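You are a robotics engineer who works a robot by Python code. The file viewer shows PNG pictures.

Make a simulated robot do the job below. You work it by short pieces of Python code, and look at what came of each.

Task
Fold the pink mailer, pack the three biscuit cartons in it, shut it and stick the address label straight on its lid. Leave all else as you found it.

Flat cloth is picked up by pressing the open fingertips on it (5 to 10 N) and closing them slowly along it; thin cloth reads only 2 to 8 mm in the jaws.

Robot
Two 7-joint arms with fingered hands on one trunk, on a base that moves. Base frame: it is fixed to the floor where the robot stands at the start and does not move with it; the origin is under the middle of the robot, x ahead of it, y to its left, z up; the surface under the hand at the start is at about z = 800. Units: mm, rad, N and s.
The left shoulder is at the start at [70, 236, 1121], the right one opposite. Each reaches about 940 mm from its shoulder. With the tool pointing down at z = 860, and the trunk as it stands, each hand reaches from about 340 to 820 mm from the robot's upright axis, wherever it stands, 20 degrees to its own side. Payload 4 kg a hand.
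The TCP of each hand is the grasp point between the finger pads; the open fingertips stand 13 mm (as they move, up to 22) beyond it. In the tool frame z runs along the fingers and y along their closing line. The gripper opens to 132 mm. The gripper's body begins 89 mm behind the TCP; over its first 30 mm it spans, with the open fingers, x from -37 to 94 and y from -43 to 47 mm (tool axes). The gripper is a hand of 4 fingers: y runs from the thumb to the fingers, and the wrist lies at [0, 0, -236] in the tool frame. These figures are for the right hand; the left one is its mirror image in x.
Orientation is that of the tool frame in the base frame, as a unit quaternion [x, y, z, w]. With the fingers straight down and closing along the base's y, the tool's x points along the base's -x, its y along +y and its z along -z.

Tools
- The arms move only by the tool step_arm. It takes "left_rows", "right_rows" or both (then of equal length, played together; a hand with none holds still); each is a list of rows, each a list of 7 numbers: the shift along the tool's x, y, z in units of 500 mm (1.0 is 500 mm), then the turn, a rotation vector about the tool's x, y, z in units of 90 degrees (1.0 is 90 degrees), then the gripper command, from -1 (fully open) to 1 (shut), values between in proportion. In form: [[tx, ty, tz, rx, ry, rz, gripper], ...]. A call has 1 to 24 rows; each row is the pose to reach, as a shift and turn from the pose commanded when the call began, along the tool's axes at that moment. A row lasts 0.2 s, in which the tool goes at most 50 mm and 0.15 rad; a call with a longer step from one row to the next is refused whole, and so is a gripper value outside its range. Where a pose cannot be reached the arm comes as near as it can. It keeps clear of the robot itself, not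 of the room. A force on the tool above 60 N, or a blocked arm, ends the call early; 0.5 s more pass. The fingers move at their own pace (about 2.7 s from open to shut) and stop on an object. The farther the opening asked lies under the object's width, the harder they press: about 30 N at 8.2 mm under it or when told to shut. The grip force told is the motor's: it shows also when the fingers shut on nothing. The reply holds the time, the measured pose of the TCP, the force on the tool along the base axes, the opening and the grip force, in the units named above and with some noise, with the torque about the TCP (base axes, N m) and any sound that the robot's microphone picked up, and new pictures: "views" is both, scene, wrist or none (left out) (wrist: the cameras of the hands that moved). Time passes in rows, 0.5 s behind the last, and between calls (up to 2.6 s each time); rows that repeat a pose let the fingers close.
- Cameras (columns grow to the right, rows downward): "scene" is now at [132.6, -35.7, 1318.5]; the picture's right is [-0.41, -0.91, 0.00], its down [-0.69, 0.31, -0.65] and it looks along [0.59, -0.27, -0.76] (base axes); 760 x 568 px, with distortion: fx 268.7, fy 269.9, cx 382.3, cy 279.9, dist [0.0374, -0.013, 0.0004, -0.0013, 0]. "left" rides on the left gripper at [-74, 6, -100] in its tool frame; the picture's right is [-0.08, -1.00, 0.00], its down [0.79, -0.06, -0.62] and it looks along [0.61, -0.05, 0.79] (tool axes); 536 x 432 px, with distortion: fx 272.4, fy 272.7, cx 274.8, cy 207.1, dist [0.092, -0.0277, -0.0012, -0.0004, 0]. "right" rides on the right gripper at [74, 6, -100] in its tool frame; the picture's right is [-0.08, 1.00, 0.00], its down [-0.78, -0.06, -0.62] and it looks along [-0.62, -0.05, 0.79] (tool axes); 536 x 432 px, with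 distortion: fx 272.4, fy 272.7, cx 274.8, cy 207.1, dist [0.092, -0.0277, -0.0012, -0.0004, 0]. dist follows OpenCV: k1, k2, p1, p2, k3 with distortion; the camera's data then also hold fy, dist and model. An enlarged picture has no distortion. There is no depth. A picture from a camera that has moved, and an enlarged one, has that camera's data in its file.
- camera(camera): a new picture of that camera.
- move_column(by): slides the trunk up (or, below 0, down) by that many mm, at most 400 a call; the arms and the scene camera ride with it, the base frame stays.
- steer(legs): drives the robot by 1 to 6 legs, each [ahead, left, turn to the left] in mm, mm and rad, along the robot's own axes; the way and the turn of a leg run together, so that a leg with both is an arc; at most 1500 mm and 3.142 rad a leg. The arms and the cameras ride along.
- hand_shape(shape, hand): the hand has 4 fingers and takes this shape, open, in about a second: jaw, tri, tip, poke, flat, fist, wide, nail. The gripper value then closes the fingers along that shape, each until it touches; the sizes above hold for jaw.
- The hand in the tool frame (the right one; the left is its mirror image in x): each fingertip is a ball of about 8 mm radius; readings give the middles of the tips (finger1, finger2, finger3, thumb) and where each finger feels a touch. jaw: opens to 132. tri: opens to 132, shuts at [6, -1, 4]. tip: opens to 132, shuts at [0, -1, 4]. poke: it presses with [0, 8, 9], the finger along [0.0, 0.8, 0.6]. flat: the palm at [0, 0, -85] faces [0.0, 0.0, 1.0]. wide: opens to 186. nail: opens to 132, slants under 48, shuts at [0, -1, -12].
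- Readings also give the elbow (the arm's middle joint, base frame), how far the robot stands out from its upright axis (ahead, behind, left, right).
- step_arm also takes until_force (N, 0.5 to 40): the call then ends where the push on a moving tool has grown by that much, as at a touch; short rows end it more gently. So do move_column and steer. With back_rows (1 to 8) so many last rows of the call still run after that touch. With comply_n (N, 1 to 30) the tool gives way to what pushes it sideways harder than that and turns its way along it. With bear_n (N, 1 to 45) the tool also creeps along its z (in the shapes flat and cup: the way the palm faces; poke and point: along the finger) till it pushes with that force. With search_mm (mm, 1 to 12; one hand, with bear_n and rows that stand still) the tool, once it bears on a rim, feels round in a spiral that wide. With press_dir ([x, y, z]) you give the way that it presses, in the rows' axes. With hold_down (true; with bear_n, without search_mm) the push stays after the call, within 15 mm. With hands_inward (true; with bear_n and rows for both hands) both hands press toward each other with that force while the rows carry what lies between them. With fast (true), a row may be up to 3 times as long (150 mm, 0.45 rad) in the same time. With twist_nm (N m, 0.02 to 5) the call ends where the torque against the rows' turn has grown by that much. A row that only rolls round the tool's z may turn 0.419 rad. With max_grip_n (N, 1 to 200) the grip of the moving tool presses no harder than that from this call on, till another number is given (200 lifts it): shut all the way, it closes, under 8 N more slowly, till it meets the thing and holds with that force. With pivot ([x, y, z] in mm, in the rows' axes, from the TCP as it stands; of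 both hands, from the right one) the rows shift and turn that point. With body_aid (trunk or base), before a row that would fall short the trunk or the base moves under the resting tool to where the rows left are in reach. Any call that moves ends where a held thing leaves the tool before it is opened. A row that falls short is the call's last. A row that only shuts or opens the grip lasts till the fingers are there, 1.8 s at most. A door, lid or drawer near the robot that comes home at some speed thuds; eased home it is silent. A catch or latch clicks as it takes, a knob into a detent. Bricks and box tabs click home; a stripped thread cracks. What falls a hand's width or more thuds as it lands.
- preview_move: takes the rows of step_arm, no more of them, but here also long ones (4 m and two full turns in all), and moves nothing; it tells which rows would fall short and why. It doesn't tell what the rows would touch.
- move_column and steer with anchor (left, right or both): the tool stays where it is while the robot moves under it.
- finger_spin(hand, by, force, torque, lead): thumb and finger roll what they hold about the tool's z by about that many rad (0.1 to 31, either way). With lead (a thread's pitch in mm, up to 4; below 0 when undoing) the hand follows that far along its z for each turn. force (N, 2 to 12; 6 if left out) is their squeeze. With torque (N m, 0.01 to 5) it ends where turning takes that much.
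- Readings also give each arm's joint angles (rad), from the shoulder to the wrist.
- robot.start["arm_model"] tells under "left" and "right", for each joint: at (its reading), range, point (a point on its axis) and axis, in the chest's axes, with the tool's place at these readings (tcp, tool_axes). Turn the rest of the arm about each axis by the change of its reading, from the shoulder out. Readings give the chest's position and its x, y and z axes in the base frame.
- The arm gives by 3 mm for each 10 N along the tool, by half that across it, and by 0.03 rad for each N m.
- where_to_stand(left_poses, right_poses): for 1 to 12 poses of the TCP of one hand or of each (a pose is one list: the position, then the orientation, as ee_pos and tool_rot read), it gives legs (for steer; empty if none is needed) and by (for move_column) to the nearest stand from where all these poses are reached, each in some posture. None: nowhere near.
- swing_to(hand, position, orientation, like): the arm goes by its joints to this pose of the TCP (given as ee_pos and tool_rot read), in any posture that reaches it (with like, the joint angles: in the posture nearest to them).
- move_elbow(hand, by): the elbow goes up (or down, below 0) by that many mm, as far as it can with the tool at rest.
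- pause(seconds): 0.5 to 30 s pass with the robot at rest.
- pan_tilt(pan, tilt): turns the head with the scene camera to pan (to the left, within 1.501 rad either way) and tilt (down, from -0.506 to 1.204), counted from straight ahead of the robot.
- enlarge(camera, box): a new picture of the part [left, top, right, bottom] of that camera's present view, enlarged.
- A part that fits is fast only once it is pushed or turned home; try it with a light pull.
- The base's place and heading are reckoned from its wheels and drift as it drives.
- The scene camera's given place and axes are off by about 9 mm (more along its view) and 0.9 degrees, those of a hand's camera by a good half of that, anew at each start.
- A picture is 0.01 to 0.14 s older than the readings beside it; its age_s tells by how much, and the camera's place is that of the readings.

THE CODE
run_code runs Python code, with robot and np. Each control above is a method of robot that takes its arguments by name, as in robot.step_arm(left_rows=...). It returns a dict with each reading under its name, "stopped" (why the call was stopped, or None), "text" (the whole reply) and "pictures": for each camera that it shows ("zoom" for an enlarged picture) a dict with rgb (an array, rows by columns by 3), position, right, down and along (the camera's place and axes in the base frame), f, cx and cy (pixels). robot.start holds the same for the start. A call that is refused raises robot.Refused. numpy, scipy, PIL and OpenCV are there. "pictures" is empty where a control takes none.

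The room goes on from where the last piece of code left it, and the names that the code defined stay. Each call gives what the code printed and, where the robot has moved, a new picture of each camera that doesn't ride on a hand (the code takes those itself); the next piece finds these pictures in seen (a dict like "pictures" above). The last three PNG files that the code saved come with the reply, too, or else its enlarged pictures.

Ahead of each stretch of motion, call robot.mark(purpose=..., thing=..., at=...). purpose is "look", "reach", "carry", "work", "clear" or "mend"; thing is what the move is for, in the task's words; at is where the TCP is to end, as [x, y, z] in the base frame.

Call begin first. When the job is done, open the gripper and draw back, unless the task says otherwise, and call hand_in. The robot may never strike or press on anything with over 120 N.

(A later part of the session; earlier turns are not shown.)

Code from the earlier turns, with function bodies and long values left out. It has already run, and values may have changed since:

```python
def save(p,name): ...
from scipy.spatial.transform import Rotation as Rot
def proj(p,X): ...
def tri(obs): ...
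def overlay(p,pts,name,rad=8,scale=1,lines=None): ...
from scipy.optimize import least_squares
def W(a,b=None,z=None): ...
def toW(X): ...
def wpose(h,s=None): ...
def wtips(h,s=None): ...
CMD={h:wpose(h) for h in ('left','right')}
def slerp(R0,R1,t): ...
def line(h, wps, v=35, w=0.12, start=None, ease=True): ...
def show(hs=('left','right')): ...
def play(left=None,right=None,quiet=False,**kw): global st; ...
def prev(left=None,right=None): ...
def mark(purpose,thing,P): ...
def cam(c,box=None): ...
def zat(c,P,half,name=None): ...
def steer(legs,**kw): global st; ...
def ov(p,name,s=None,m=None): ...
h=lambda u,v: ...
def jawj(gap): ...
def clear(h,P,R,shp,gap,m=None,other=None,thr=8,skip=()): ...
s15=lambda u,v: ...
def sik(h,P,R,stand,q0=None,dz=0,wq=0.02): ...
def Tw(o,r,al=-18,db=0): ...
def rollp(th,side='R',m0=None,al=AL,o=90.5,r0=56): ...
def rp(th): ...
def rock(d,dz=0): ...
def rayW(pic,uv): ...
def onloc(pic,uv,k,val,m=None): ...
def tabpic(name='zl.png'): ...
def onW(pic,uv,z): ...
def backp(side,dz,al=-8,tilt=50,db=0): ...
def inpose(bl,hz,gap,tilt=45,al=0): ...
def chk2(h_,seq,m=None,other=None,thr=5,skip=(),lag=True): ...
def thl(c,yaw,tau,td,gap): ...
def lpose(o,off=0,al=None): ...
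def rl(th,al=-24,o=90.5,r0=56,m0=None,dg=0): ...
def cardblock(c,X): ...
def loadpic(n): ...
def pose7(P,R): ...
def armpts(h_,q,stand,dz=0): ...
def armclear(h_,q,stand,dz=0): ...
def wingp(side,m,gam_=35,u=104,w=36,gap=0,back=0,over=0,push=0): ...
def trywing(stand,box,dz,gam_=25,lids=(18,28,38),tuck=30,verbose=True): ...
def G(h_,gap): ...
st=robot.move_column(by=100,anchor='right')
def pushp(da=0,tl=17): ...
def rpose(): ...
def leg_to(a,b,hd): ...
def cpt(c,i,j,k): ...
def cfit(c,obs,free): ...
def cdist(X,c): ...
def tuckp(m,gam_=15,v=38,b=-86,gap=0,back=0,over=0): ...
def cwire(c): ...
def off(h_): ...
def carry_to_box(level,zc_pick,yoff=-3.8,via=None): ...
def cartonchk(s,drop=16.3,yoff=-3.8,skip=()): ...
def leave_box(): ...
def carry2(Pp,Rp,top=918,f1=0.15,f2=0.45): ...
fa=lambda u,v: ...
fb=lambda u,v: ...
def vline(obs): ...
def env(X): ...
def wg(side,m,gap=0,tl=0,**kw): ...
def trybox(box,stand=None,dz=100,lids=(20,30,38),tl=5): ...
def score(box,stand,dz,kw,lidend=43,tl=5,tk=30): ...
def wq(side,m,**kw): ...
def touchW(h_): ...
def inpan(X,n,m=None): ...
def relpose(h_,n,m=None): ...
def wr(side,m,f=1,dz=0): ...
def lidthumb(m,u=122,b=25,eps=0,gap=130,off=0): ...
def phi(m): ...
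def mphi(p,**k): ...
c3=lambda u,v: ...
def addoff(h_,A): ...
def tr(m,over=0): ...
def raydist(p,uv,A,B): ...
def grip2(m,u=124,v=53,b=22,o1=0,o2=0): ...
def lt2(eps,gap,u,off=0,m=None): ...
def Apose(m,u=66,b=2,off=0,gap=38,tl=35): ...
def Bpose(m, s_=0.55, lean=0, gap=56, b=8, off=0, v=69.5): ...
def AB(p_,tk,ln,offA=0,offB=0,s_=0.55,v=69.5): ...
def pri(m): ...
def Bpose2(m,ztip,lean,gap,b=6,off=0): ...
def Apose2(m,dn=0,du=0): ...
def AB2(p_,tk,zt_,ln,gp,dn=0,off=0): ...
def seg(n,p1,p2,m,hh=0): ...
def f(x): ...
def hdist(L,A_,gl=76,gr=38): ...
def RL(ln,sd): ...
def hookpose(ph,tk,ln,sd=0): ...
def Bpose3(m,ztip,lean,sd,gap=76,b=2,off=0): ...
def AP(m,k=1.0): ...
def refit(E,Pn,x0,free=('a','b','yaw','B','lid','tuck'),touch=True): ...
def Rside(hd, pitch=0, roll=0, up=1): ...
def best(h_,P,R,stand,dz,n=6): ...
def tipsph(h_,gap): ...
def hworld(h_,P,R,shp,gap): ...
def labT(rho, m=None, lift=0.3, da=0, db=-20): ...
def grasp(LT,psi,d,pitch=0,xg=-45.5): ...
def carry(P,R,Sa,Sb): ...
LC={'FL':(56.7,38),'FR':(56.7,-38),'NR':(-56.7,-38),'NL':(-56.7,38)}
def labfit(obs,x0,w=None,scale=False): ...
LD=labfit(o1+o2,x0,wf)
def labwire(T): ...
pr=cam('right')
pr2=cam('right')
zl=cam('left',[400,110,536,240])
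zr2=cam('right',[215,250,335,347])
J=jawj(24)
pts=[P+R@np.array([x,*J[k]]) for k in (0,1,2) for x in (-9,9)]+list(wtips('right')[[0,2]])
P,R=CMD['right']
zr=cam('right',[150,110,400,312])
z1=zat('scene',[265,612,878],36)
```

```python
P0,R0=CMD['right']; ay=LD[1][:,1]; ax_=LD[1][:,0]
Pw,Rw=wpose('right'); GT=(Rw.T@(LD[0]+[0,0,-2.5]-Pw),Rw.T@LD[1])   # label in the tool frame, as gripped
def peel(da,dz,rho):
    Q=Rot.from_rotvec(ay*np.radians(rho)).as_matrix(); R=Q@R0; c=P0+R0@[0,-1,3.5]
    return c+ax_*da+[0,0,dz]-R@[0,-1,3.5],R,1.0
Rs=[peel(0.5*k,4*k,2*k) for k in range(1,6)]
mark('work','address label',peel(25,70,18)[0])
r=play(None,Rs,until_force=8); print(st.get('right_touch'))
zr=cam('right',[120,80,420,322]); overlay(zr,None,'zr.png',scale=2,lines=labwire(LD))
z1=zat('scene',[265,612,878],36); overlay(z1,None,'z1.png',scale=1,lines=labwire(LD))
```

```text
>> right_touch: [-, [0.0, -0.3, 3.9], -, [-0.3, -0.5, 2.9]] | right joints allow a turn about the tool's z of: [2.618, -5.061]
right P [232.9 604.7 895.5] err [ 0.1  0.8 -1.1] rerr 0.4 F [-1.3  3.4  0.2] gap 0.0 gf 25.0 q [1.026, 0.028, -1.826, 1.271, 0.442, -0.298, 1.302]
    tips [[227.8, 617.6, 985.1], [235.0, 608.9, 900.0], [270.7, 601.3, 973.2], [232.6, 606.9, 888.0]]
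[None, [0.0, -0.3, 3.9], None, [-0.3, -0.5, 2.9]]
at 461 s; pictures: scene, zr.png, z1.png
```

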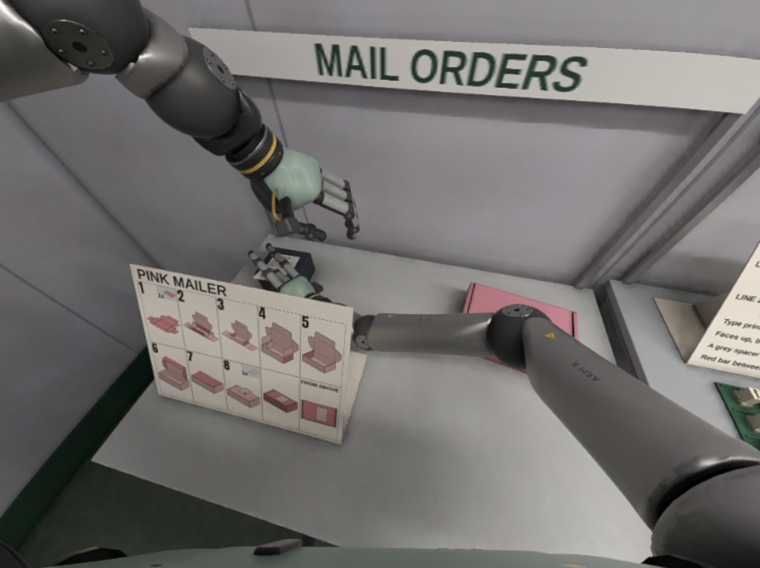

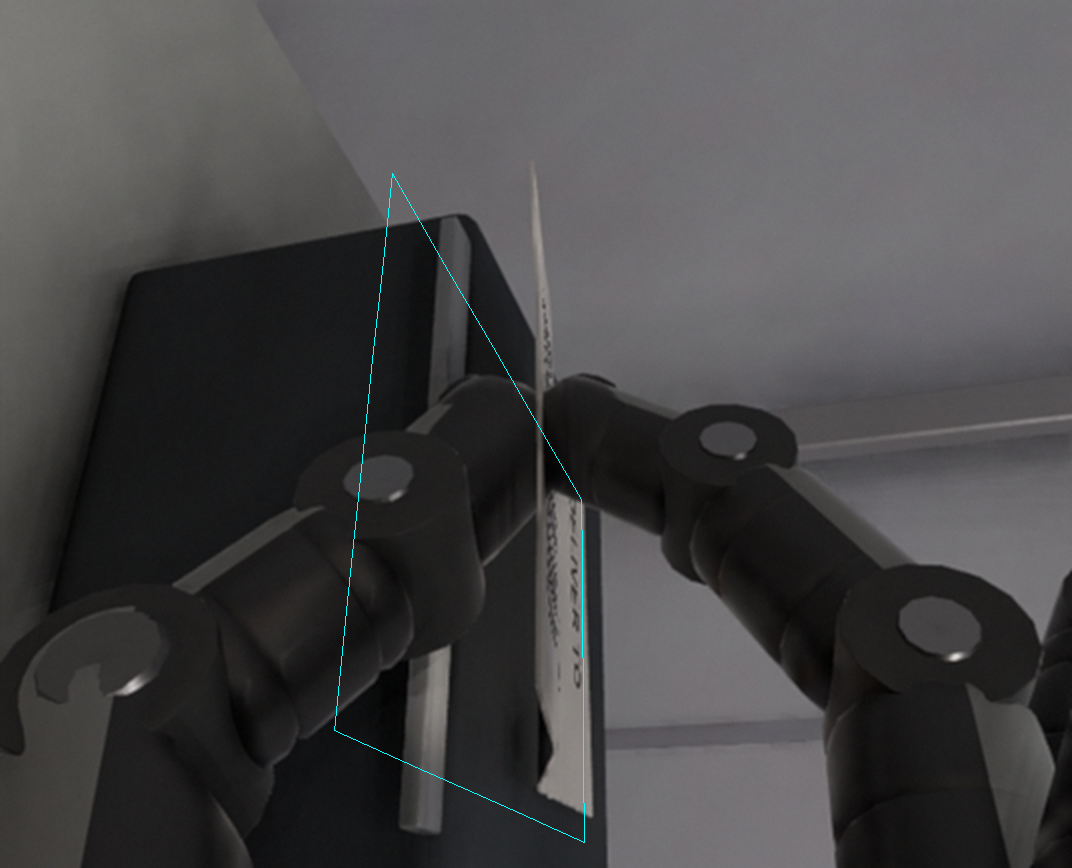

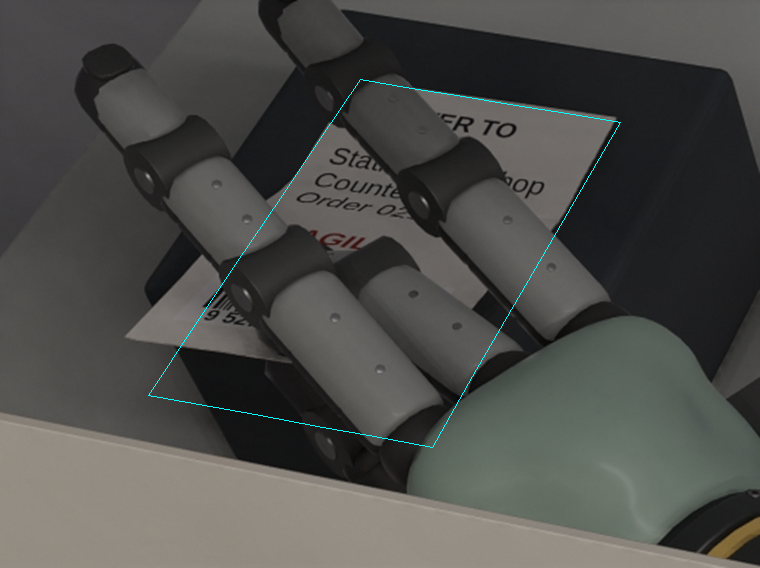

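```python
Rs=[peel(2.5+13*(k/8)**1.4,20+38*k/8,10+8*k/8) for k in range(1,9)]
q=np.array(st['right_joint angles']); S1=tuple(rpose()); print(st['chest position'],armclear('right',q,S1,st['chest position'][2]-1124.5))
dzz=st['chest position'][2]-1124.5
for p_,r_,g_ in Rs[1::3]:
    q=sik('right',p_,r_,S1,q,dzz,wq=0.3)[0]; print(p_.round(),clear('right',p_,r_,'tip',0,other=('left',*wpose('left'),'jaw',38),thr=30),armclear('right',q,S1,dzz))
assert armclear('right',q,S1,dzz).min()>10
r=play(None,Rs,until_force=8); print(st.get('right_touch'),armclear('right',np.array(st['right_joint angles']),S1,st['chest position'][2]-1124.5))
zr=cam('right',[120,80,420,322]); overlay(zr,None,'zr.png',scale=2,lines=labwire(LD))
z1=zat('scene',[265,612,898],45); overlay(z1,None,'z1.png',scale=1,lines=labwire(LD)); zl=cam('left',[400,110,536,240]); save(zl,'zl.png')
```

```text
[193.6, -144.3, 1227.3] [177.  27.  53.]
[235. 604. 906.] {'card:wrist': 29.1, 'disp:ftip': 29.7, 'disp:th0': 17.1, 'disp:th1': 20.8, 'disp:thtip': 16.8} [167.  27.  50.]
[240. 604. 920.] {'card:wrist': 24.0, 'disp:th0': 20.7, 'disp:th1': 21.7, 'disp:thtip': 25.3} [166.  24.  46.]
[246. 604. 935.] {'card:wrist': 20.5, 'disp:th0': 29.7, 'disp:th1': 28.1} [166.  22.  42.]
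  >> right_touch: [-, [0.0, 0.0, 3.3], -, [0.3, -0.9, 2.7]] | right joints allow a turn about the tool's z of: [2.443, -5.236]
right P [244.7 606.1 934.7] err [-1.3  1.6 -0. ] rerr 0.4 F [-0.  -0.4 -1. ] gap 0.0 gf 25.1 q [1.101, 0.073, -1.735, 1.37, 0.269, -0.356, 1.471]
    tips [[252.1, 619.1, 1024.1], [247.4, 610.2, 938.9], [292.9, 602.7, 1006.4], [243.1, 606.8, 927.2]]
[None, [0.0, 0.0, 3.3], None, [0.3, -0.9, 2.7]] [198.  18.  38.]
at 463 s; pictures: scene, zr.png, z1.png, zl.png
```

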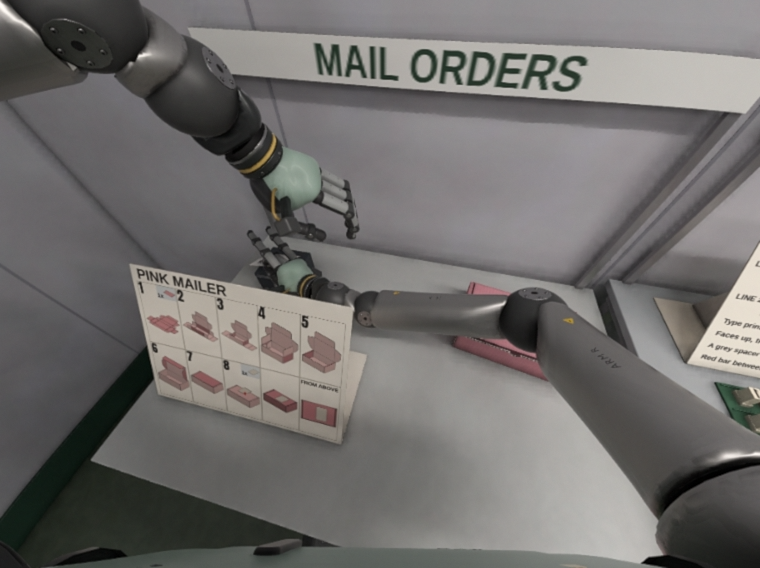

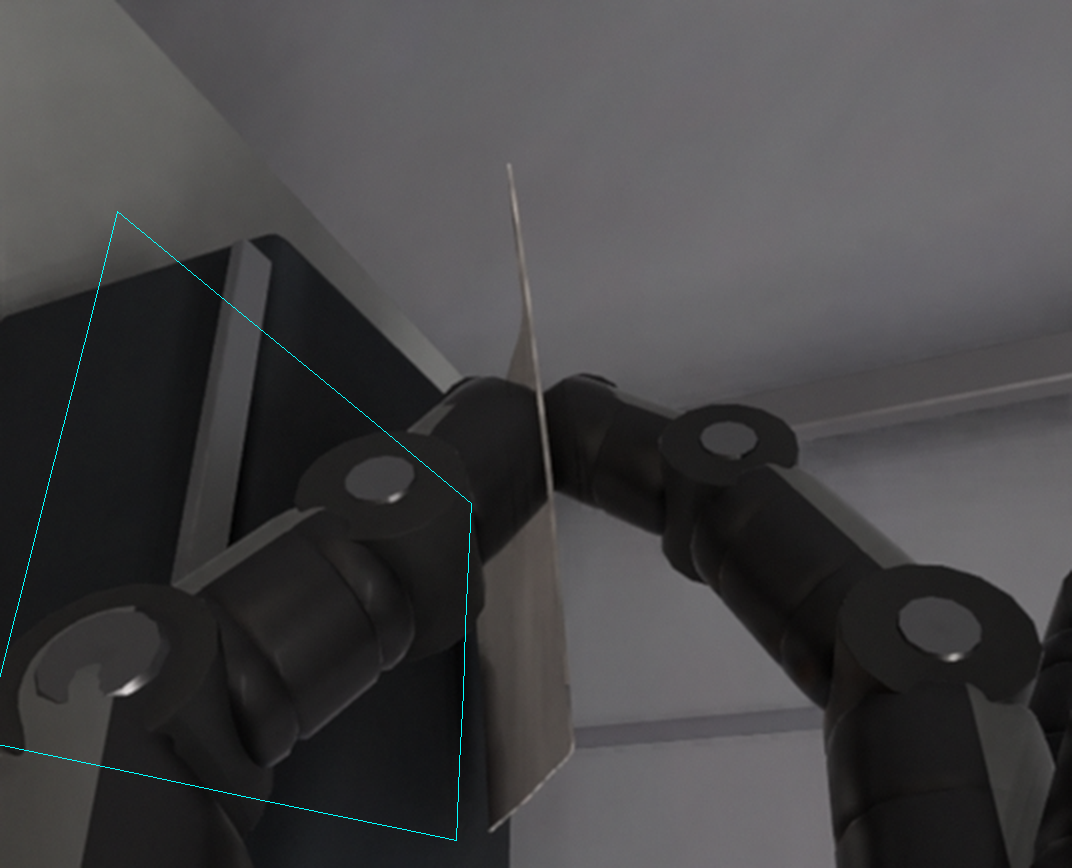

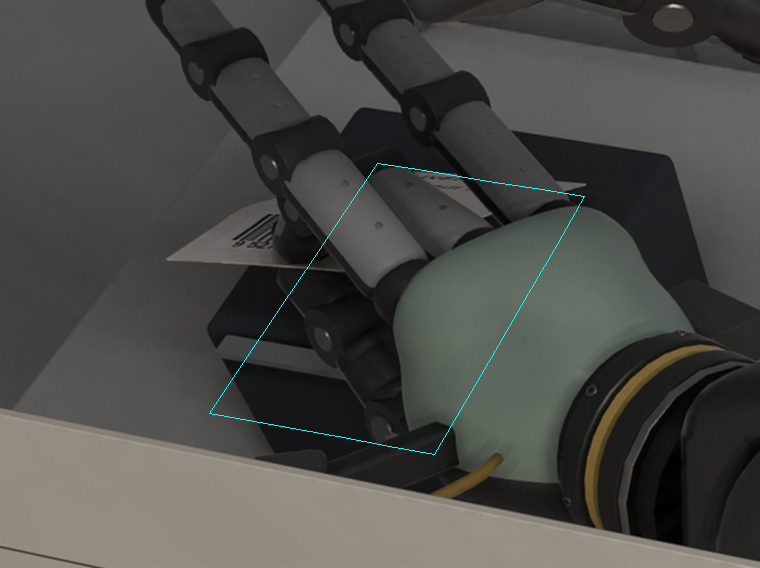

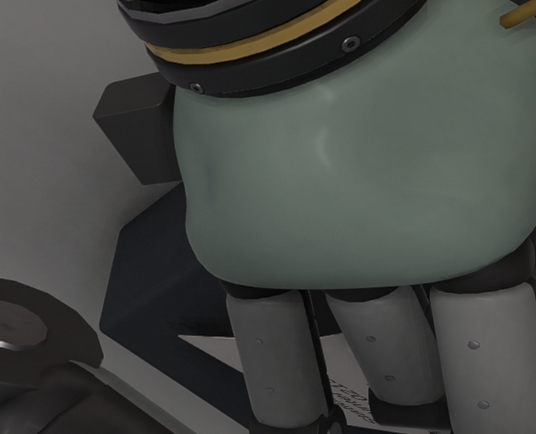

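```python
S1=tuple(rpose()); S2=(-285,140,-15.7)
def handfor(LT): 
    c,RLb=LT; R=RLb@GT[1].T; return c-R@GT[0],R
Pl,Rl=handfor(labT(18,lift=75)); print(Pl)
Pc,Rc2=carry(Pl,Rl,S2,S1); print(Pc)
P,R=CMD['right']
Rs=line('right',[(P+[16,-12,14],None),(P+[42,-110,34],slerp(R,Rc2,0.35)),(Pc,Rc2)],v=24,w=0.08)
q=np.array(st['right_joint angles']); dzz=st['chest position'][2]-1124.5
def labpts(P,R,droop=22):
    return np.array([P+R@(GT[0]+GT[1]@[x,y,-droop*max(0,(x+47)/104)**1.6]) for x in (-56.7,0,30,56.7) for y in (-38,38)])
for p_,r_,g_ in Rs:
    q,e,mg,el=sik('right',p_,r_,S1,q,dzz,wq=0.3); L_=labpts(p_,r_)
    print(p_.round(),clear('right',p_,r_,'tip',0,other=('left',*wpose('left'),'jaw',38),thr=30),armclear('right',q,S1,dzz),'mg %.2f'%mg,'label',round(min(d.min() for d in env(L_).values())),round(L_[:,2].min()))
prev(None,Rs)
```

```text
[232.1 -32.9 986. ]
[257.5 279.5 986. ]
[256. 597. 944.] {'card:wrist': 24.3, 'disp:th1': 28.1} [193.  27.  46.] mg 0.51 label 13 891
[264. 586. 950.] {'card:wrist': 29.1, 'disp:th1': 29.0} [189.  33.  50.] mg 0.55 label 19 897
[268. 570. 953.] {} [185.  41.  56.] mg 0.60 label 22 900
[272. 553. 957.] {} [183.  49.  62.] mg 0.65 label 26 904
[277. 535. 960.] {} [182.  59.  68.] mg 0.71 label 30 907
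[282. 515. 964.] {} [183.  71.  76.] mg 0.76 label 34 911
[288. 495. 969.] {} [185.  84.  89.] mg 0.82 label 39 916
[285. 473. 970.] {} [185.  93.  96.] mg 0.86 label 47 917
[282. 450. 972.] {} [186. 105. 103.] mg 0.81 label 61 919
[278. 427. 974.] {} [188. 120. 108.] mg 0.77 label 78 921
[275. 405. 976.] {} [191. 136. 113.] mg 0.73 label 97 923
[272. 384. 978.] {} [195. 153. 118.] mg 0.70 label 115 924
[269. 364. 979.] {} [199. 170. 126.] mg 0.68 label 121 926
[267. 345. 981.] {} [204. 172. 135.] mg 0.66 label 124 927
[264. 327. 982.] {} [208. 173. 145.] mg 0.64 label 126 929
[262. 310. 984.] {} [213. 175. 155.] mg 0.63 label 129 930
[260. 295. 985.] {} [218. 176. 164.] mg 0.62 label 131 931
[257. 280. 986.] {} [222. 177. 165.] mg 0.61 label 132 932
every row is in reach
right fingertips at the last pose, as now bent (base frame): [[737.0, -220.0, 1075.0], [731.0, -229.0, 990.0], [776.0, -236.0, 1059.0], [727.0, -232.0, 979.0]]
at 463 s; pictures: scene
```

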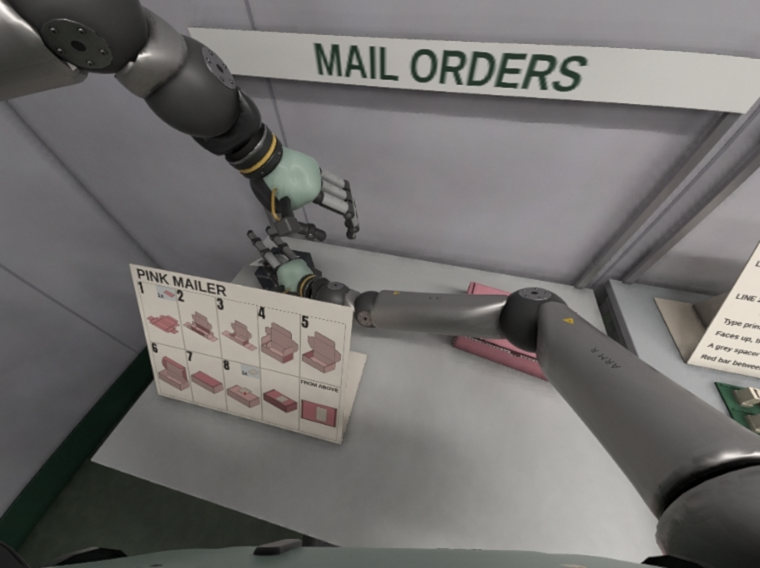

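```python
mark('carry','address label',Pl)
r=play(None,Rs); print(st.get('right_touch'),toW(st['right_elbow']))
P,R=wpose('right'); Lc=P+R@GT[0]
z1=zat('scene',Lc,60,'z1.png'); zl=zat('left',Lc,130,'zl.png'); zr=cam('right',[120,80,420,322]); save(zr,'zr.png')
```

```text
>> right_touch: [-, [0.6, 0.9, 4.3], -, [-0.2, 0.3, 3.2]] | right joints allow a turn about the tool's z of: [1.571, -4.712]
right P [255.5 281.4 986.4] err [-2.   1.9  0.4] rerr 0.4 F [ 0.4 -0.5 -0.1] gap 0.0 gf 25.2 q [1.325, 0.998, -1.824, 1.929, 0.087, 0.337, 1.485]
    tips [[258.0, 297.4, 1075.6], [256.5, 286.3, 990.5], [302.0, 295.8, 1057.9], [253.7, 281.5, 978.9]]
[None, [0.6, 0.9, 4.3], None, [-0.2, 0.3, 3.2]] [ 114.6 -254.7 1165.9]
at 468 s; pictures: scene, z1.png, zl.png, zr.png
```

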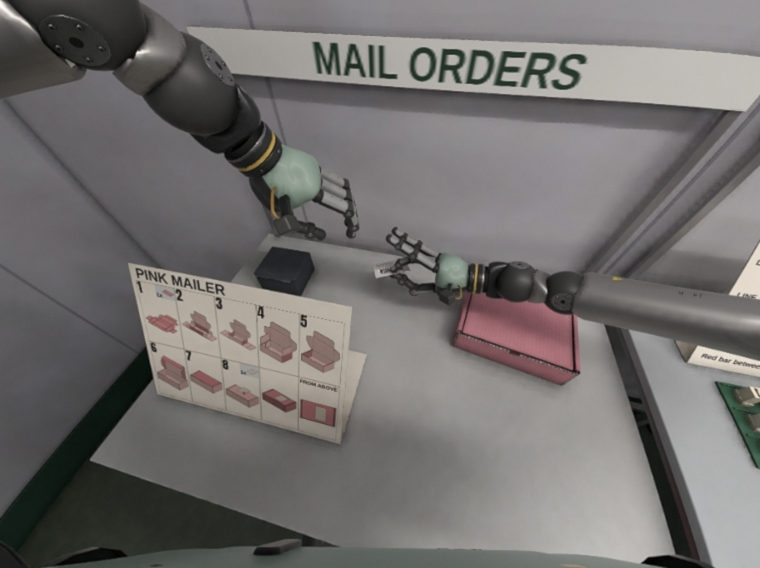

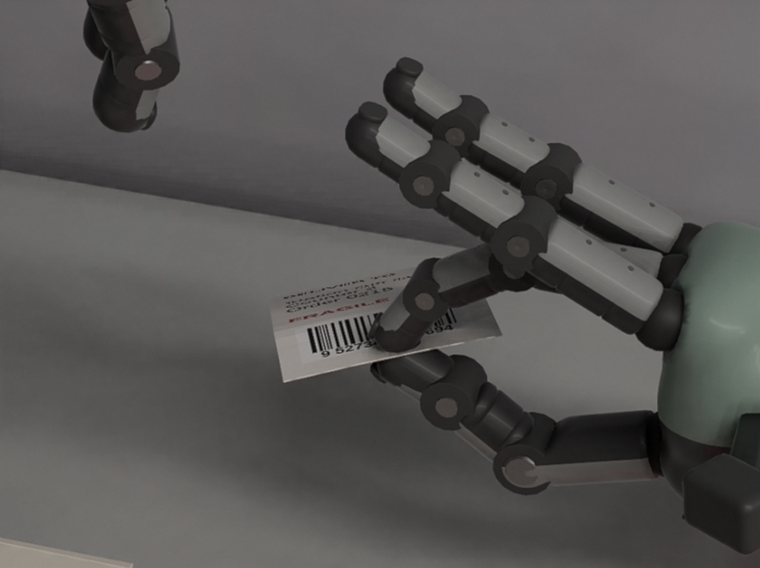

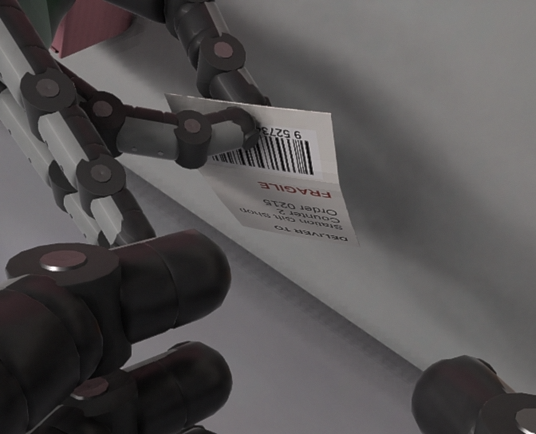

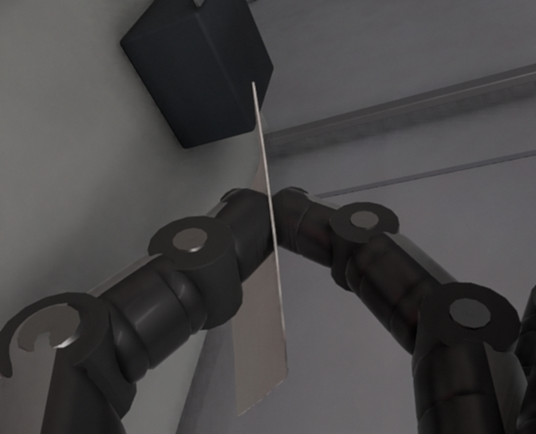

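```python
qR=np.array(st['right_joint angles']); qL=np.array(st['left_joint angles'])
for t in np.linspace(0,1,5):
    S=tuple(np.array(S1)+(np.array(S2)-S1)*t); b_=carry(*wpose('right'),S1,S)
    print(round(t,2),b_[0].round(),carry(toW(st['right_elbow']),np.eye(3),S1,S)[0].round(),clear('right',*b_,'tip',0,thr=50),armclear('left',qL,S,100),armclear('right',qR,S,100))
steer([leg_to(*S2)]); print(rpose()); show()
P,R=wpose('right'); Lc=P+R@GT[0]
zD=zat('scene',[270,-10,905],75); ov(zD,'zD.png'); zl=zat('left',Lc-[0,0,20],140); ov(zl,'zl.png')
```

```text
0.0 [256. 281. 986.] [ 115. -255. 1166.] {} [312. 240. 164.] [301. 183. 170.]
0.25 [263. 203. 986.] [  54. -310. 1166.] {} [277. 243. 171.] [306. 183. 170.]
0.5 [262. 125. 986.] [ -13. -357. 1166.] {} [248. 246. 178.] [315. 183. 170.]
0.75 [251.  46. 986.] [ -84. -395. 1166.] {} [225. 250. 197.] [322. 183. 170.]
1.0 [231. -30. 986.] [-159. -424. 1166.] {} [206. 255. 231.] [327. 183. 170.]
  >> right_touch: [-, [0.0, -0.2, 4.0], -, [-0.1, 0.3, 2.2]]
robot [-283.5  143.1    0. ] -0.28900000000000003 None
(np.float64(-283.52998835406675), np.float64(143.09663713164397), np.float64(-16.558480279280793))
left P [ 228.3   77.3 1135.4] err [2.6 0.8 1.3] rerr 0.1 F [-0.4  0.2  0.7] gap 37.5 gf 0.0 q [2.162, 0.792, -1.691, 2.063, -1.15, 0.339, 1.574]
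    tips [[201.9, 53.5, 1138.4], [223.8, 51.1, 1143.0], [247.1, 48.1, 1146.4], [233.6, 100.2, 1120.9]]
right P [229.4 -38.9 986.7] err [-0.7  2.7  0.4] rerr 0.4 F [-0.4  0.9 -0.7] gap 0.0 gf 24.8 q [1.323, 0.998, -1.822, 1.925, 0.087, 0.339, 1.487]
    tips [[240.0, -26.4, 1075.9], [232.8, -35.2, 990.8], [276.9, -50.4, 1058.1], [227.9, -37.9, 979.2]]
at 470 s; pictures: scene, zD.png, zl.png
```

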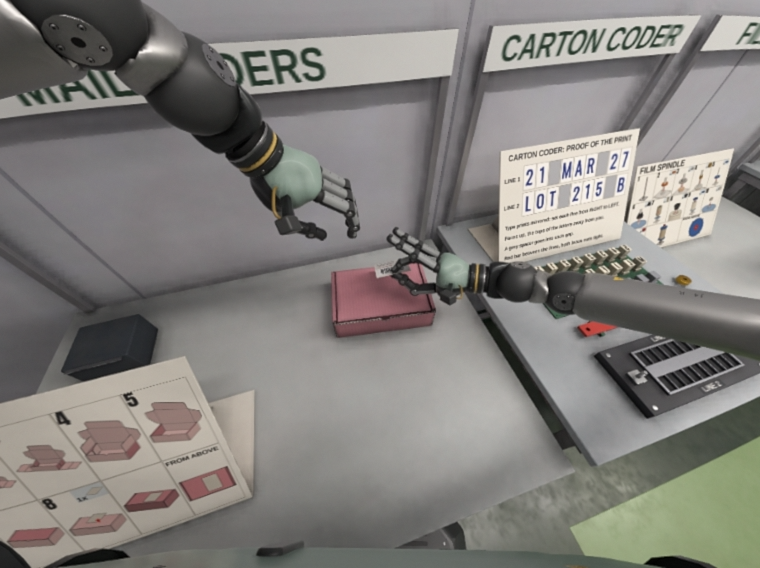

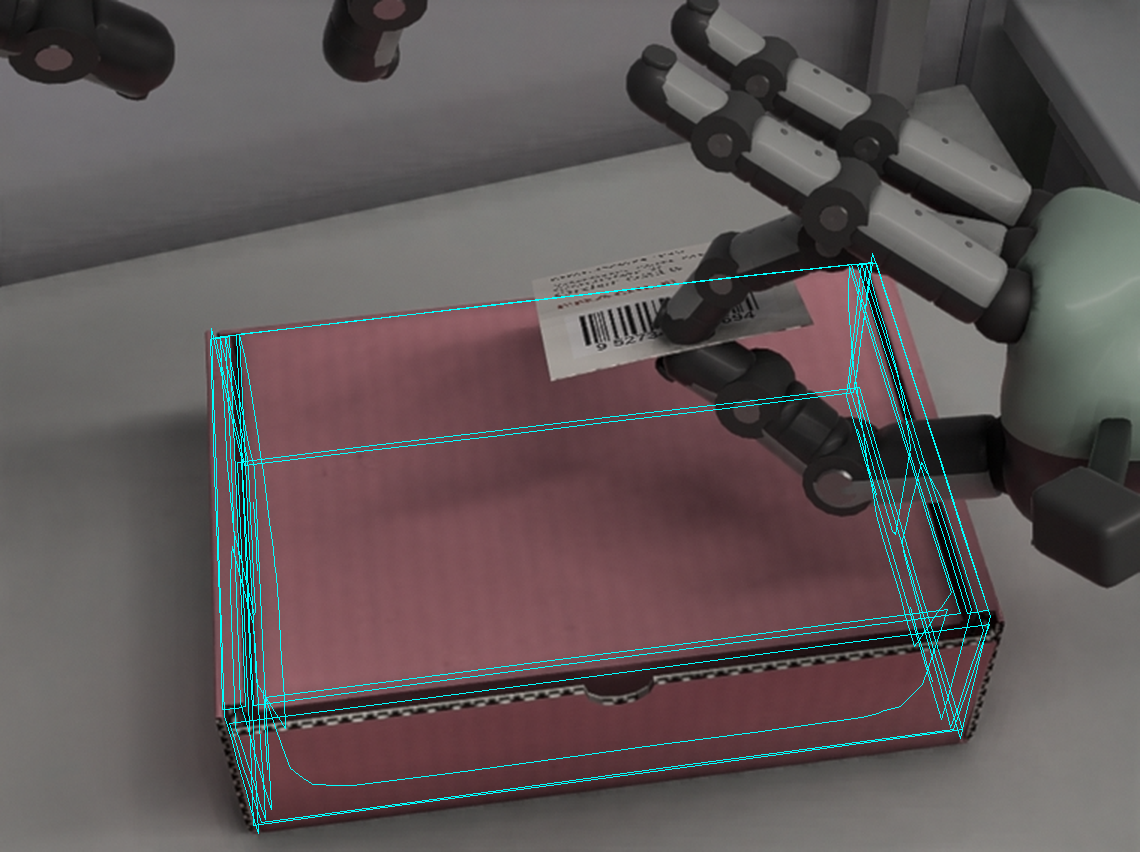

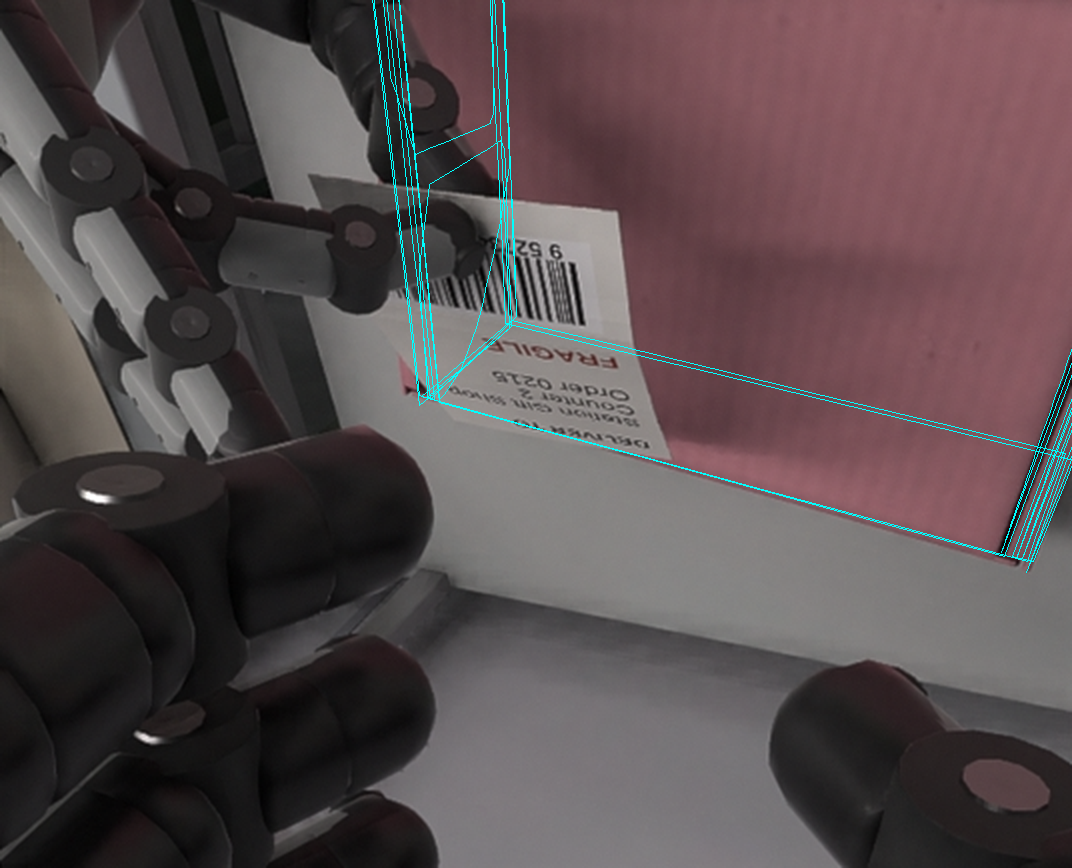

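```python
def big(p,name,s=2): overlay(p,None,name,scale=s)
sA=zat('scene',Lc+[0,0,-2],30); big(sA,'a.png',1.5)
lA=zat('left',Lc+[-8,0,0],62); big(lA,'b.png')
rA=cam('right',[120,80,420,322]); big(rA,'c.png')
```

```text
at 470 s; pictures: a.png, b.png, c.png
```

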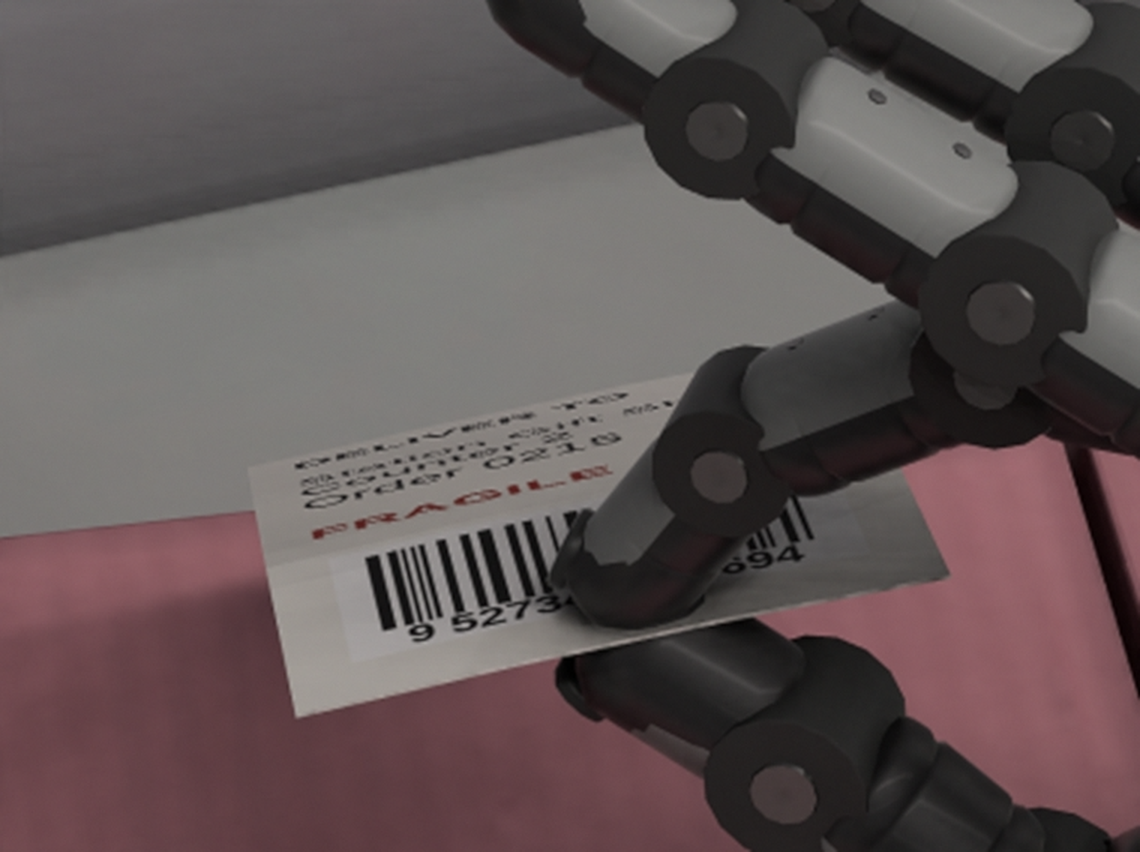

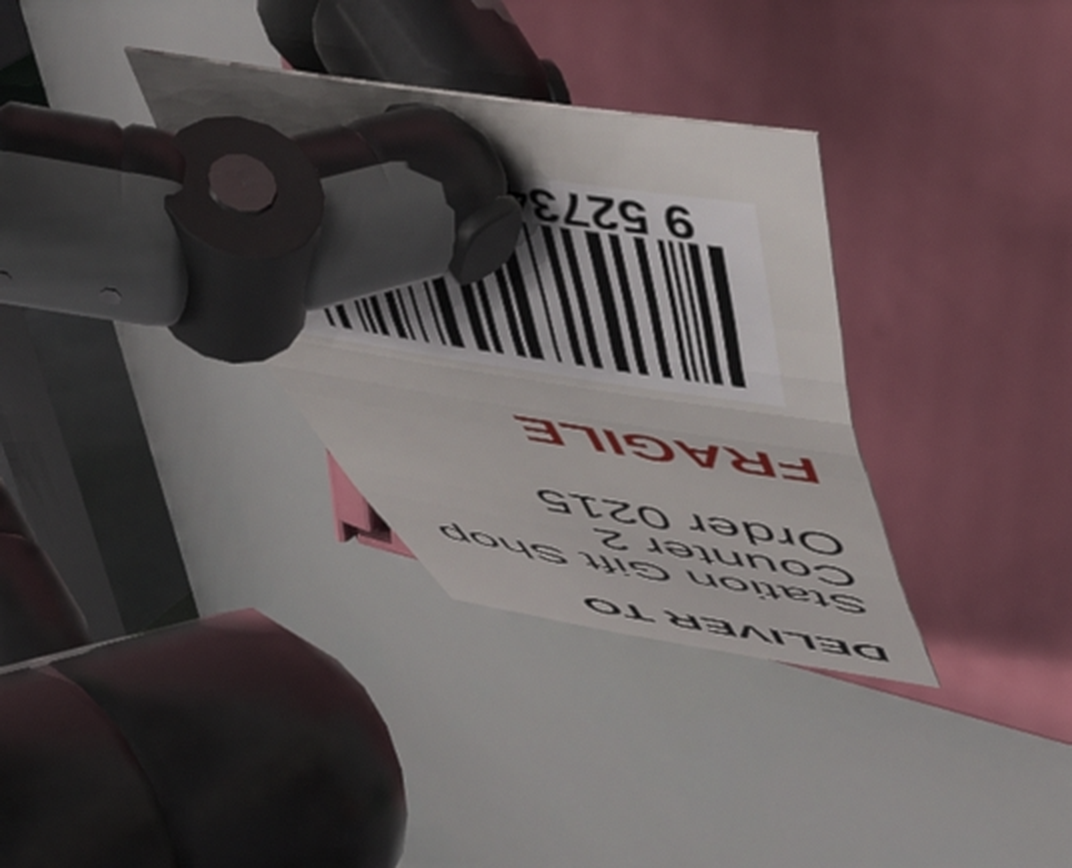

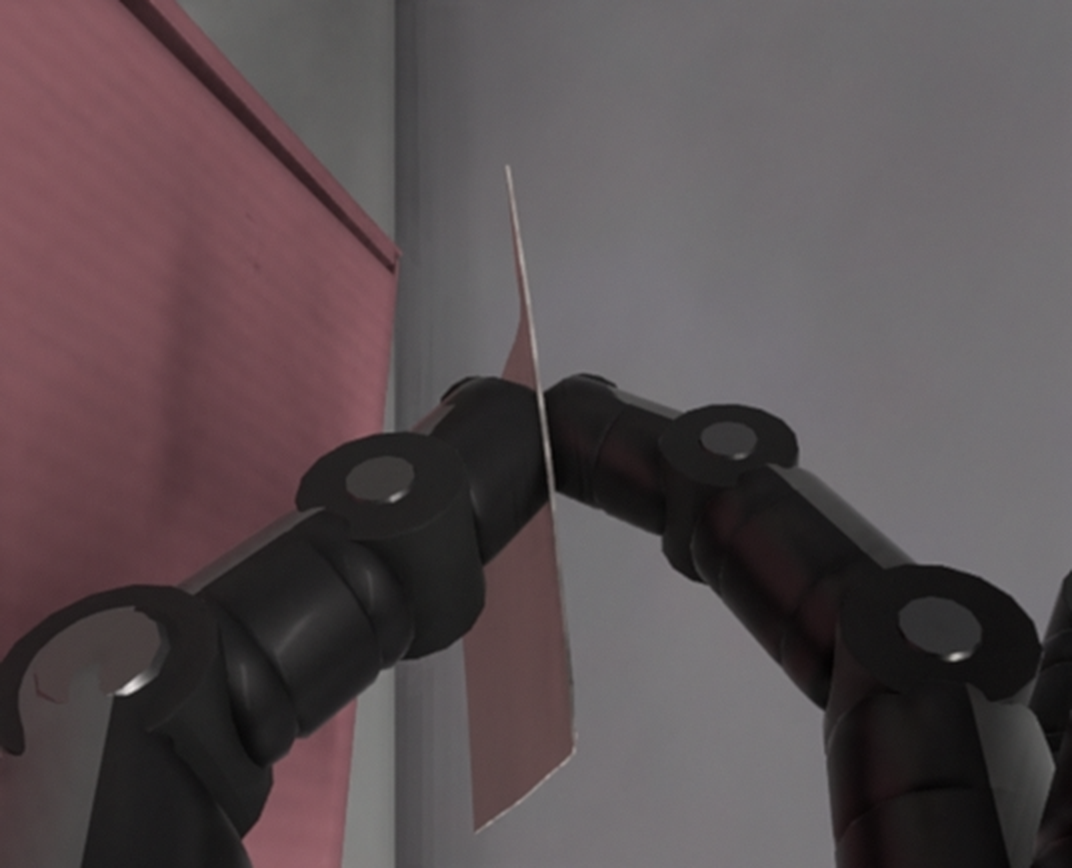

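```python
def labpt(x,s_,y):
    # x: near-edge middle (3), yaw, pitch(down), roll, k1, k2; s_: way along the label from the near edge
    R=Rot.from_euler('ZXY',[x[3],x[5],x[4]],degrees=True).as_matrix(); p=np.array([0,y,0.]); a_=0
    for i,k in enumerate((0,x[6],x[7])):
        a_+=np.radians(k); l=np.clip(s_-37.8*i,0,37.8); p+=l*np.array([np.cos(a_),0,-np.sin(a_)])
    return x[:3]+R@p
LK={'NL':(0,38),'NR':(0,-38),'FL':(113.4,38),'FR':(113.4,-38),'KL':(37.8,38),'KR':(37.8,-38),'JL':(75.6,38),'JR':(75.6,-38)}
def lfit(obs,x0,lines=(),shift=()):
    def f(z):
        x=z[:8]; r=[]; sh={id(p):z[8+2*i:10+2*i] for i,p in enumerate(shift)}
        for p,uv,k,w in obs:
            X=W(labpt(x,*LK[k])); d=(X-p['position'])@p['along']; r+=list(w*((proj(p,X)[0]-uv)*d/p['f']+sh.get(id(p),0)))
        for p,uv,k1,k2 in lines: r.append(raydist(p,uv,labpt(x,*LK[k1]),labpt(x,*LK[k2])))
        r+=list(z[8:]*0.15); r.append((x[7]-x0[7])*0.02); return np.array(r)
    s=least_squares(f,np.r_[x0,np.zeros(2*len(shift))]); print(s.x.round(1),'\n res',s.fun.round(1)); return s.x[:8]
def lwire(x): return [np.array([W(labpt(x,*LK[k])) for k in ('NL','KL','JL','FL','FR','JR','KR','NR','NL')])]
oS=[(sA,s15(296,717),'NL',1),(sA,s15(949,577),'NR',1),(sA,s15(247,466),'FL',1)]
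oL=[(lA,h(125,47),'NR',1),(lA,h(818,131),'NL',1),(lA,h(851,420),'KL',.4),(lA,h(940,686),'FL',1),(lA,h(452,597),'FR',.7)]
oR=[(rA,h(507,165),'NL',1),(rA,h(571,690),'NR',.4),(rA,h(575,750),'KR',.4),(rA,h(476,831),'FR',1)]
x0=np.array([222,-35,990,-7.5,18,0,12,3.])
lfit(oS+oL,x0,shift=(lA,)); lfit(oL+oR,x0,shift=(rA,)); xL=lfit(oS+oL+oR,x0,shift=(lA,rA))
for k in LK: print(k,labpt(xL,*LK[k]).round(1))
sB=zat('scene',[262,-10,877],66); big(sB,'a.png',1.5)
lB=cam('left',[60,0,420,290]); big(lB,'b.png')
```

```text
[223.  -30.  988.2  -6.2  21.5  -7.1   9.7  13.1  -1.    0.1] 
 res [-0.3 -0.   0.2  0.   0.2 -0.   0.1 -0.  -0.2 -0.   0.   0.1  0.1 -0.1  0.1  0.2 -0.1  0.   0.2]
[223.4 -31.5 987.9  -6.1  21.   -6.6   5.4  22.9   0.9  -2.9] 
 res [ 0.4  0.1 -0.4  0.2 -0.1  0.2  0.2 -0.2  0.2  0.  -0.2 -0.7 -0.2  0.2 -0.1  0.5  0.3  0.5  0.1 -0.4  0.4]
[224.1 -30.4 987.   -6.2  21.1  -6.9  12.    9.5  -1.5  -0.6   1.6  -2.4] 
 res [-0.2 -0.1  0.   0.1 -0.  -0.   0.4  0.1 -0.5  0.  -0.1  0.1  0.  -0.2  0.3  0.1 -0.2 -0.4 -0.1 -0.  -0.   0.3  0.2  0.4 -0.2 -0.1  0.2 -0.4  0.1]
NL [228.1   7.1 982.4]
NR [220.  -67.9 991.5]
FL [321.5 -10.2 922.9]
FR [313.4 -85.3 932.1]
KL [263.    1.7 968.8]
KR [254.9 -73.3 978. ]
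JL [294.2  -4.2 948.3]
JR [286.1 -79.2 957.5]
at 470 s; pictures: a.png, b.png
```

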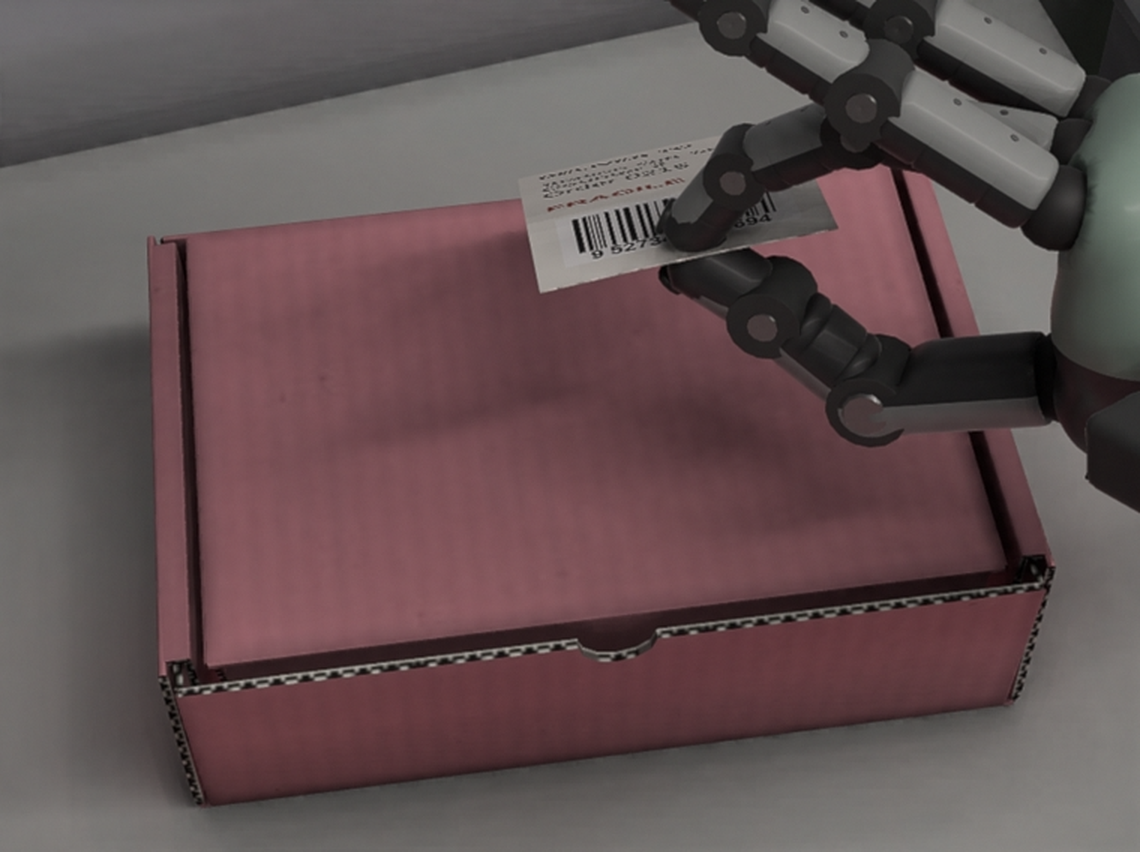

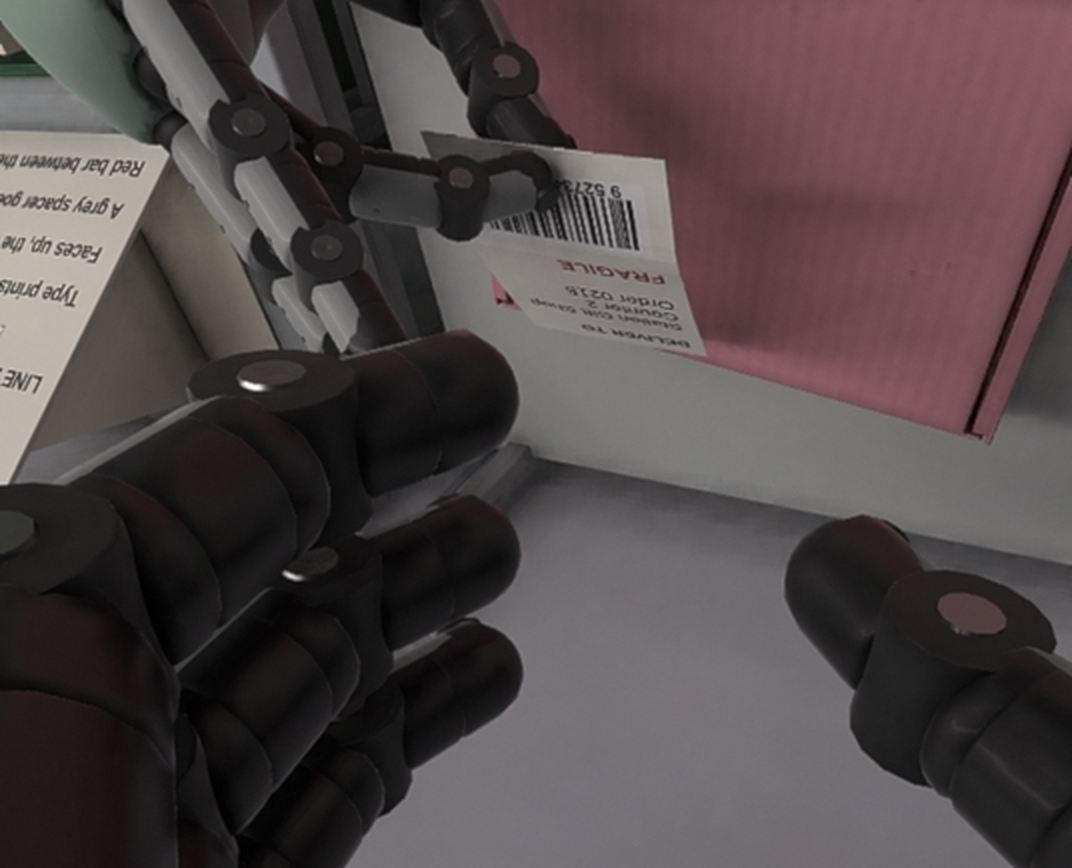

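```python
def lidpt(x,i,j): 
    t=np.radians(x[3]); return np.array([x[0]+i*x[4]/2*np.cos(t)-j*x[5]/2*np.sin(t),x[1]+i*x[4]/2*np.sin(t)+j*x[5]/2*np.cos(t),x[2]])
def lidfit(pts,lines,x0,shift=(),wz=0.3):
    def f(z):
        x=z[:6]; r=[]; sh={id(p):np.r_[z[6+2*i:8+2*i],0] for i,p in enumerate(shift)}
        for p,uv,ij in pts:
            X=W(lidpt(x,*ij)+sh.get(id(p),0)); d=(X-p['position'])@p['along']; r+=list((proj(p,X)[0]-uv)*d/p['f'])
        for p,uv,i1,i2 in lines: r.append(raydist(p,uv,lidpt(x,*i1)+sh.get(id(p),0),lidpt(x,*i2)+sh.get(id(p),0)))
        r+=list(z[6:]*0.1); r.append((x[2]-877.5)*wz); return np.array(r)
    s=least_squares(f,np.r_[x0,np.zeros(2*len(shift))]); print(s.x.round(1),'\n res',s.fun.round(1)); return s.x[:6]
pS=[(sB,s15(186,236),(1,1)),(sB,s15(203,667),(-1,1)),(sB,s15(1008,566),(-1,-1))]
lS=[(sB,s15(520,203),(1,1),(1,-1)),(sB,s15(892,172),(1,-1),(-1,-1)),(sB,s15(970,435),(1,-1),(-1,-1))]
pL=[(lB,h(966,431),(1,1))]; lL=[(lB,h(710,363),(1,1),(1,-1)),(lB,h(1060,185),(1,1),(-1,1)),(lA,h(410,558),(1,1),(1,-1)),(lA,h(1070,744),(1,1),(1,-1))]
x0=[276,-14,877.5,-7.5,157,226]
lidfit(pS,lS,x0); xB=lidfit(pS+pL,lS+lL,x0,shift=(lB,lA))
for p,u1,u2 in ((sB,s15(180,692),s15(1042,587)),(sB,s15(186,236),s15(520,203)),(sB,s15(203,667),s15(1008,566)),(lA,h(410,558),h(1070,744)),(lB,h(710,363),h(966,431))):
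    d=onW(p,u2,877)-onW(p,u1,877); print(round((np.degrees(np.arctan2(d[1],d[0]))%180)-90,2),end=' ')
```

```text
[274.  -13.9 877.5  -7.9 157.  224.9] 
 res [ 0.1  0.3 -0.1 -0.6  0.7  0.4 -0.3  0.7 -0.   0. ]
[274.1 -13.9 877.5  -7.8 157.1 224.9   0.4  -0.3   2.   -0.3] 
 res [-0.   0.3 -0.  -0.5  0.8  0.3  0.1  0.9 -0.4  0.8 -0.1  0.9 -0.3  0.  -0.   0.  -0.   0.2 -0.   0. ]
-7.84 -8.31 -7.54 -7.75 -6.83
at 470 s; pictures: none, as the robot has not moved
```

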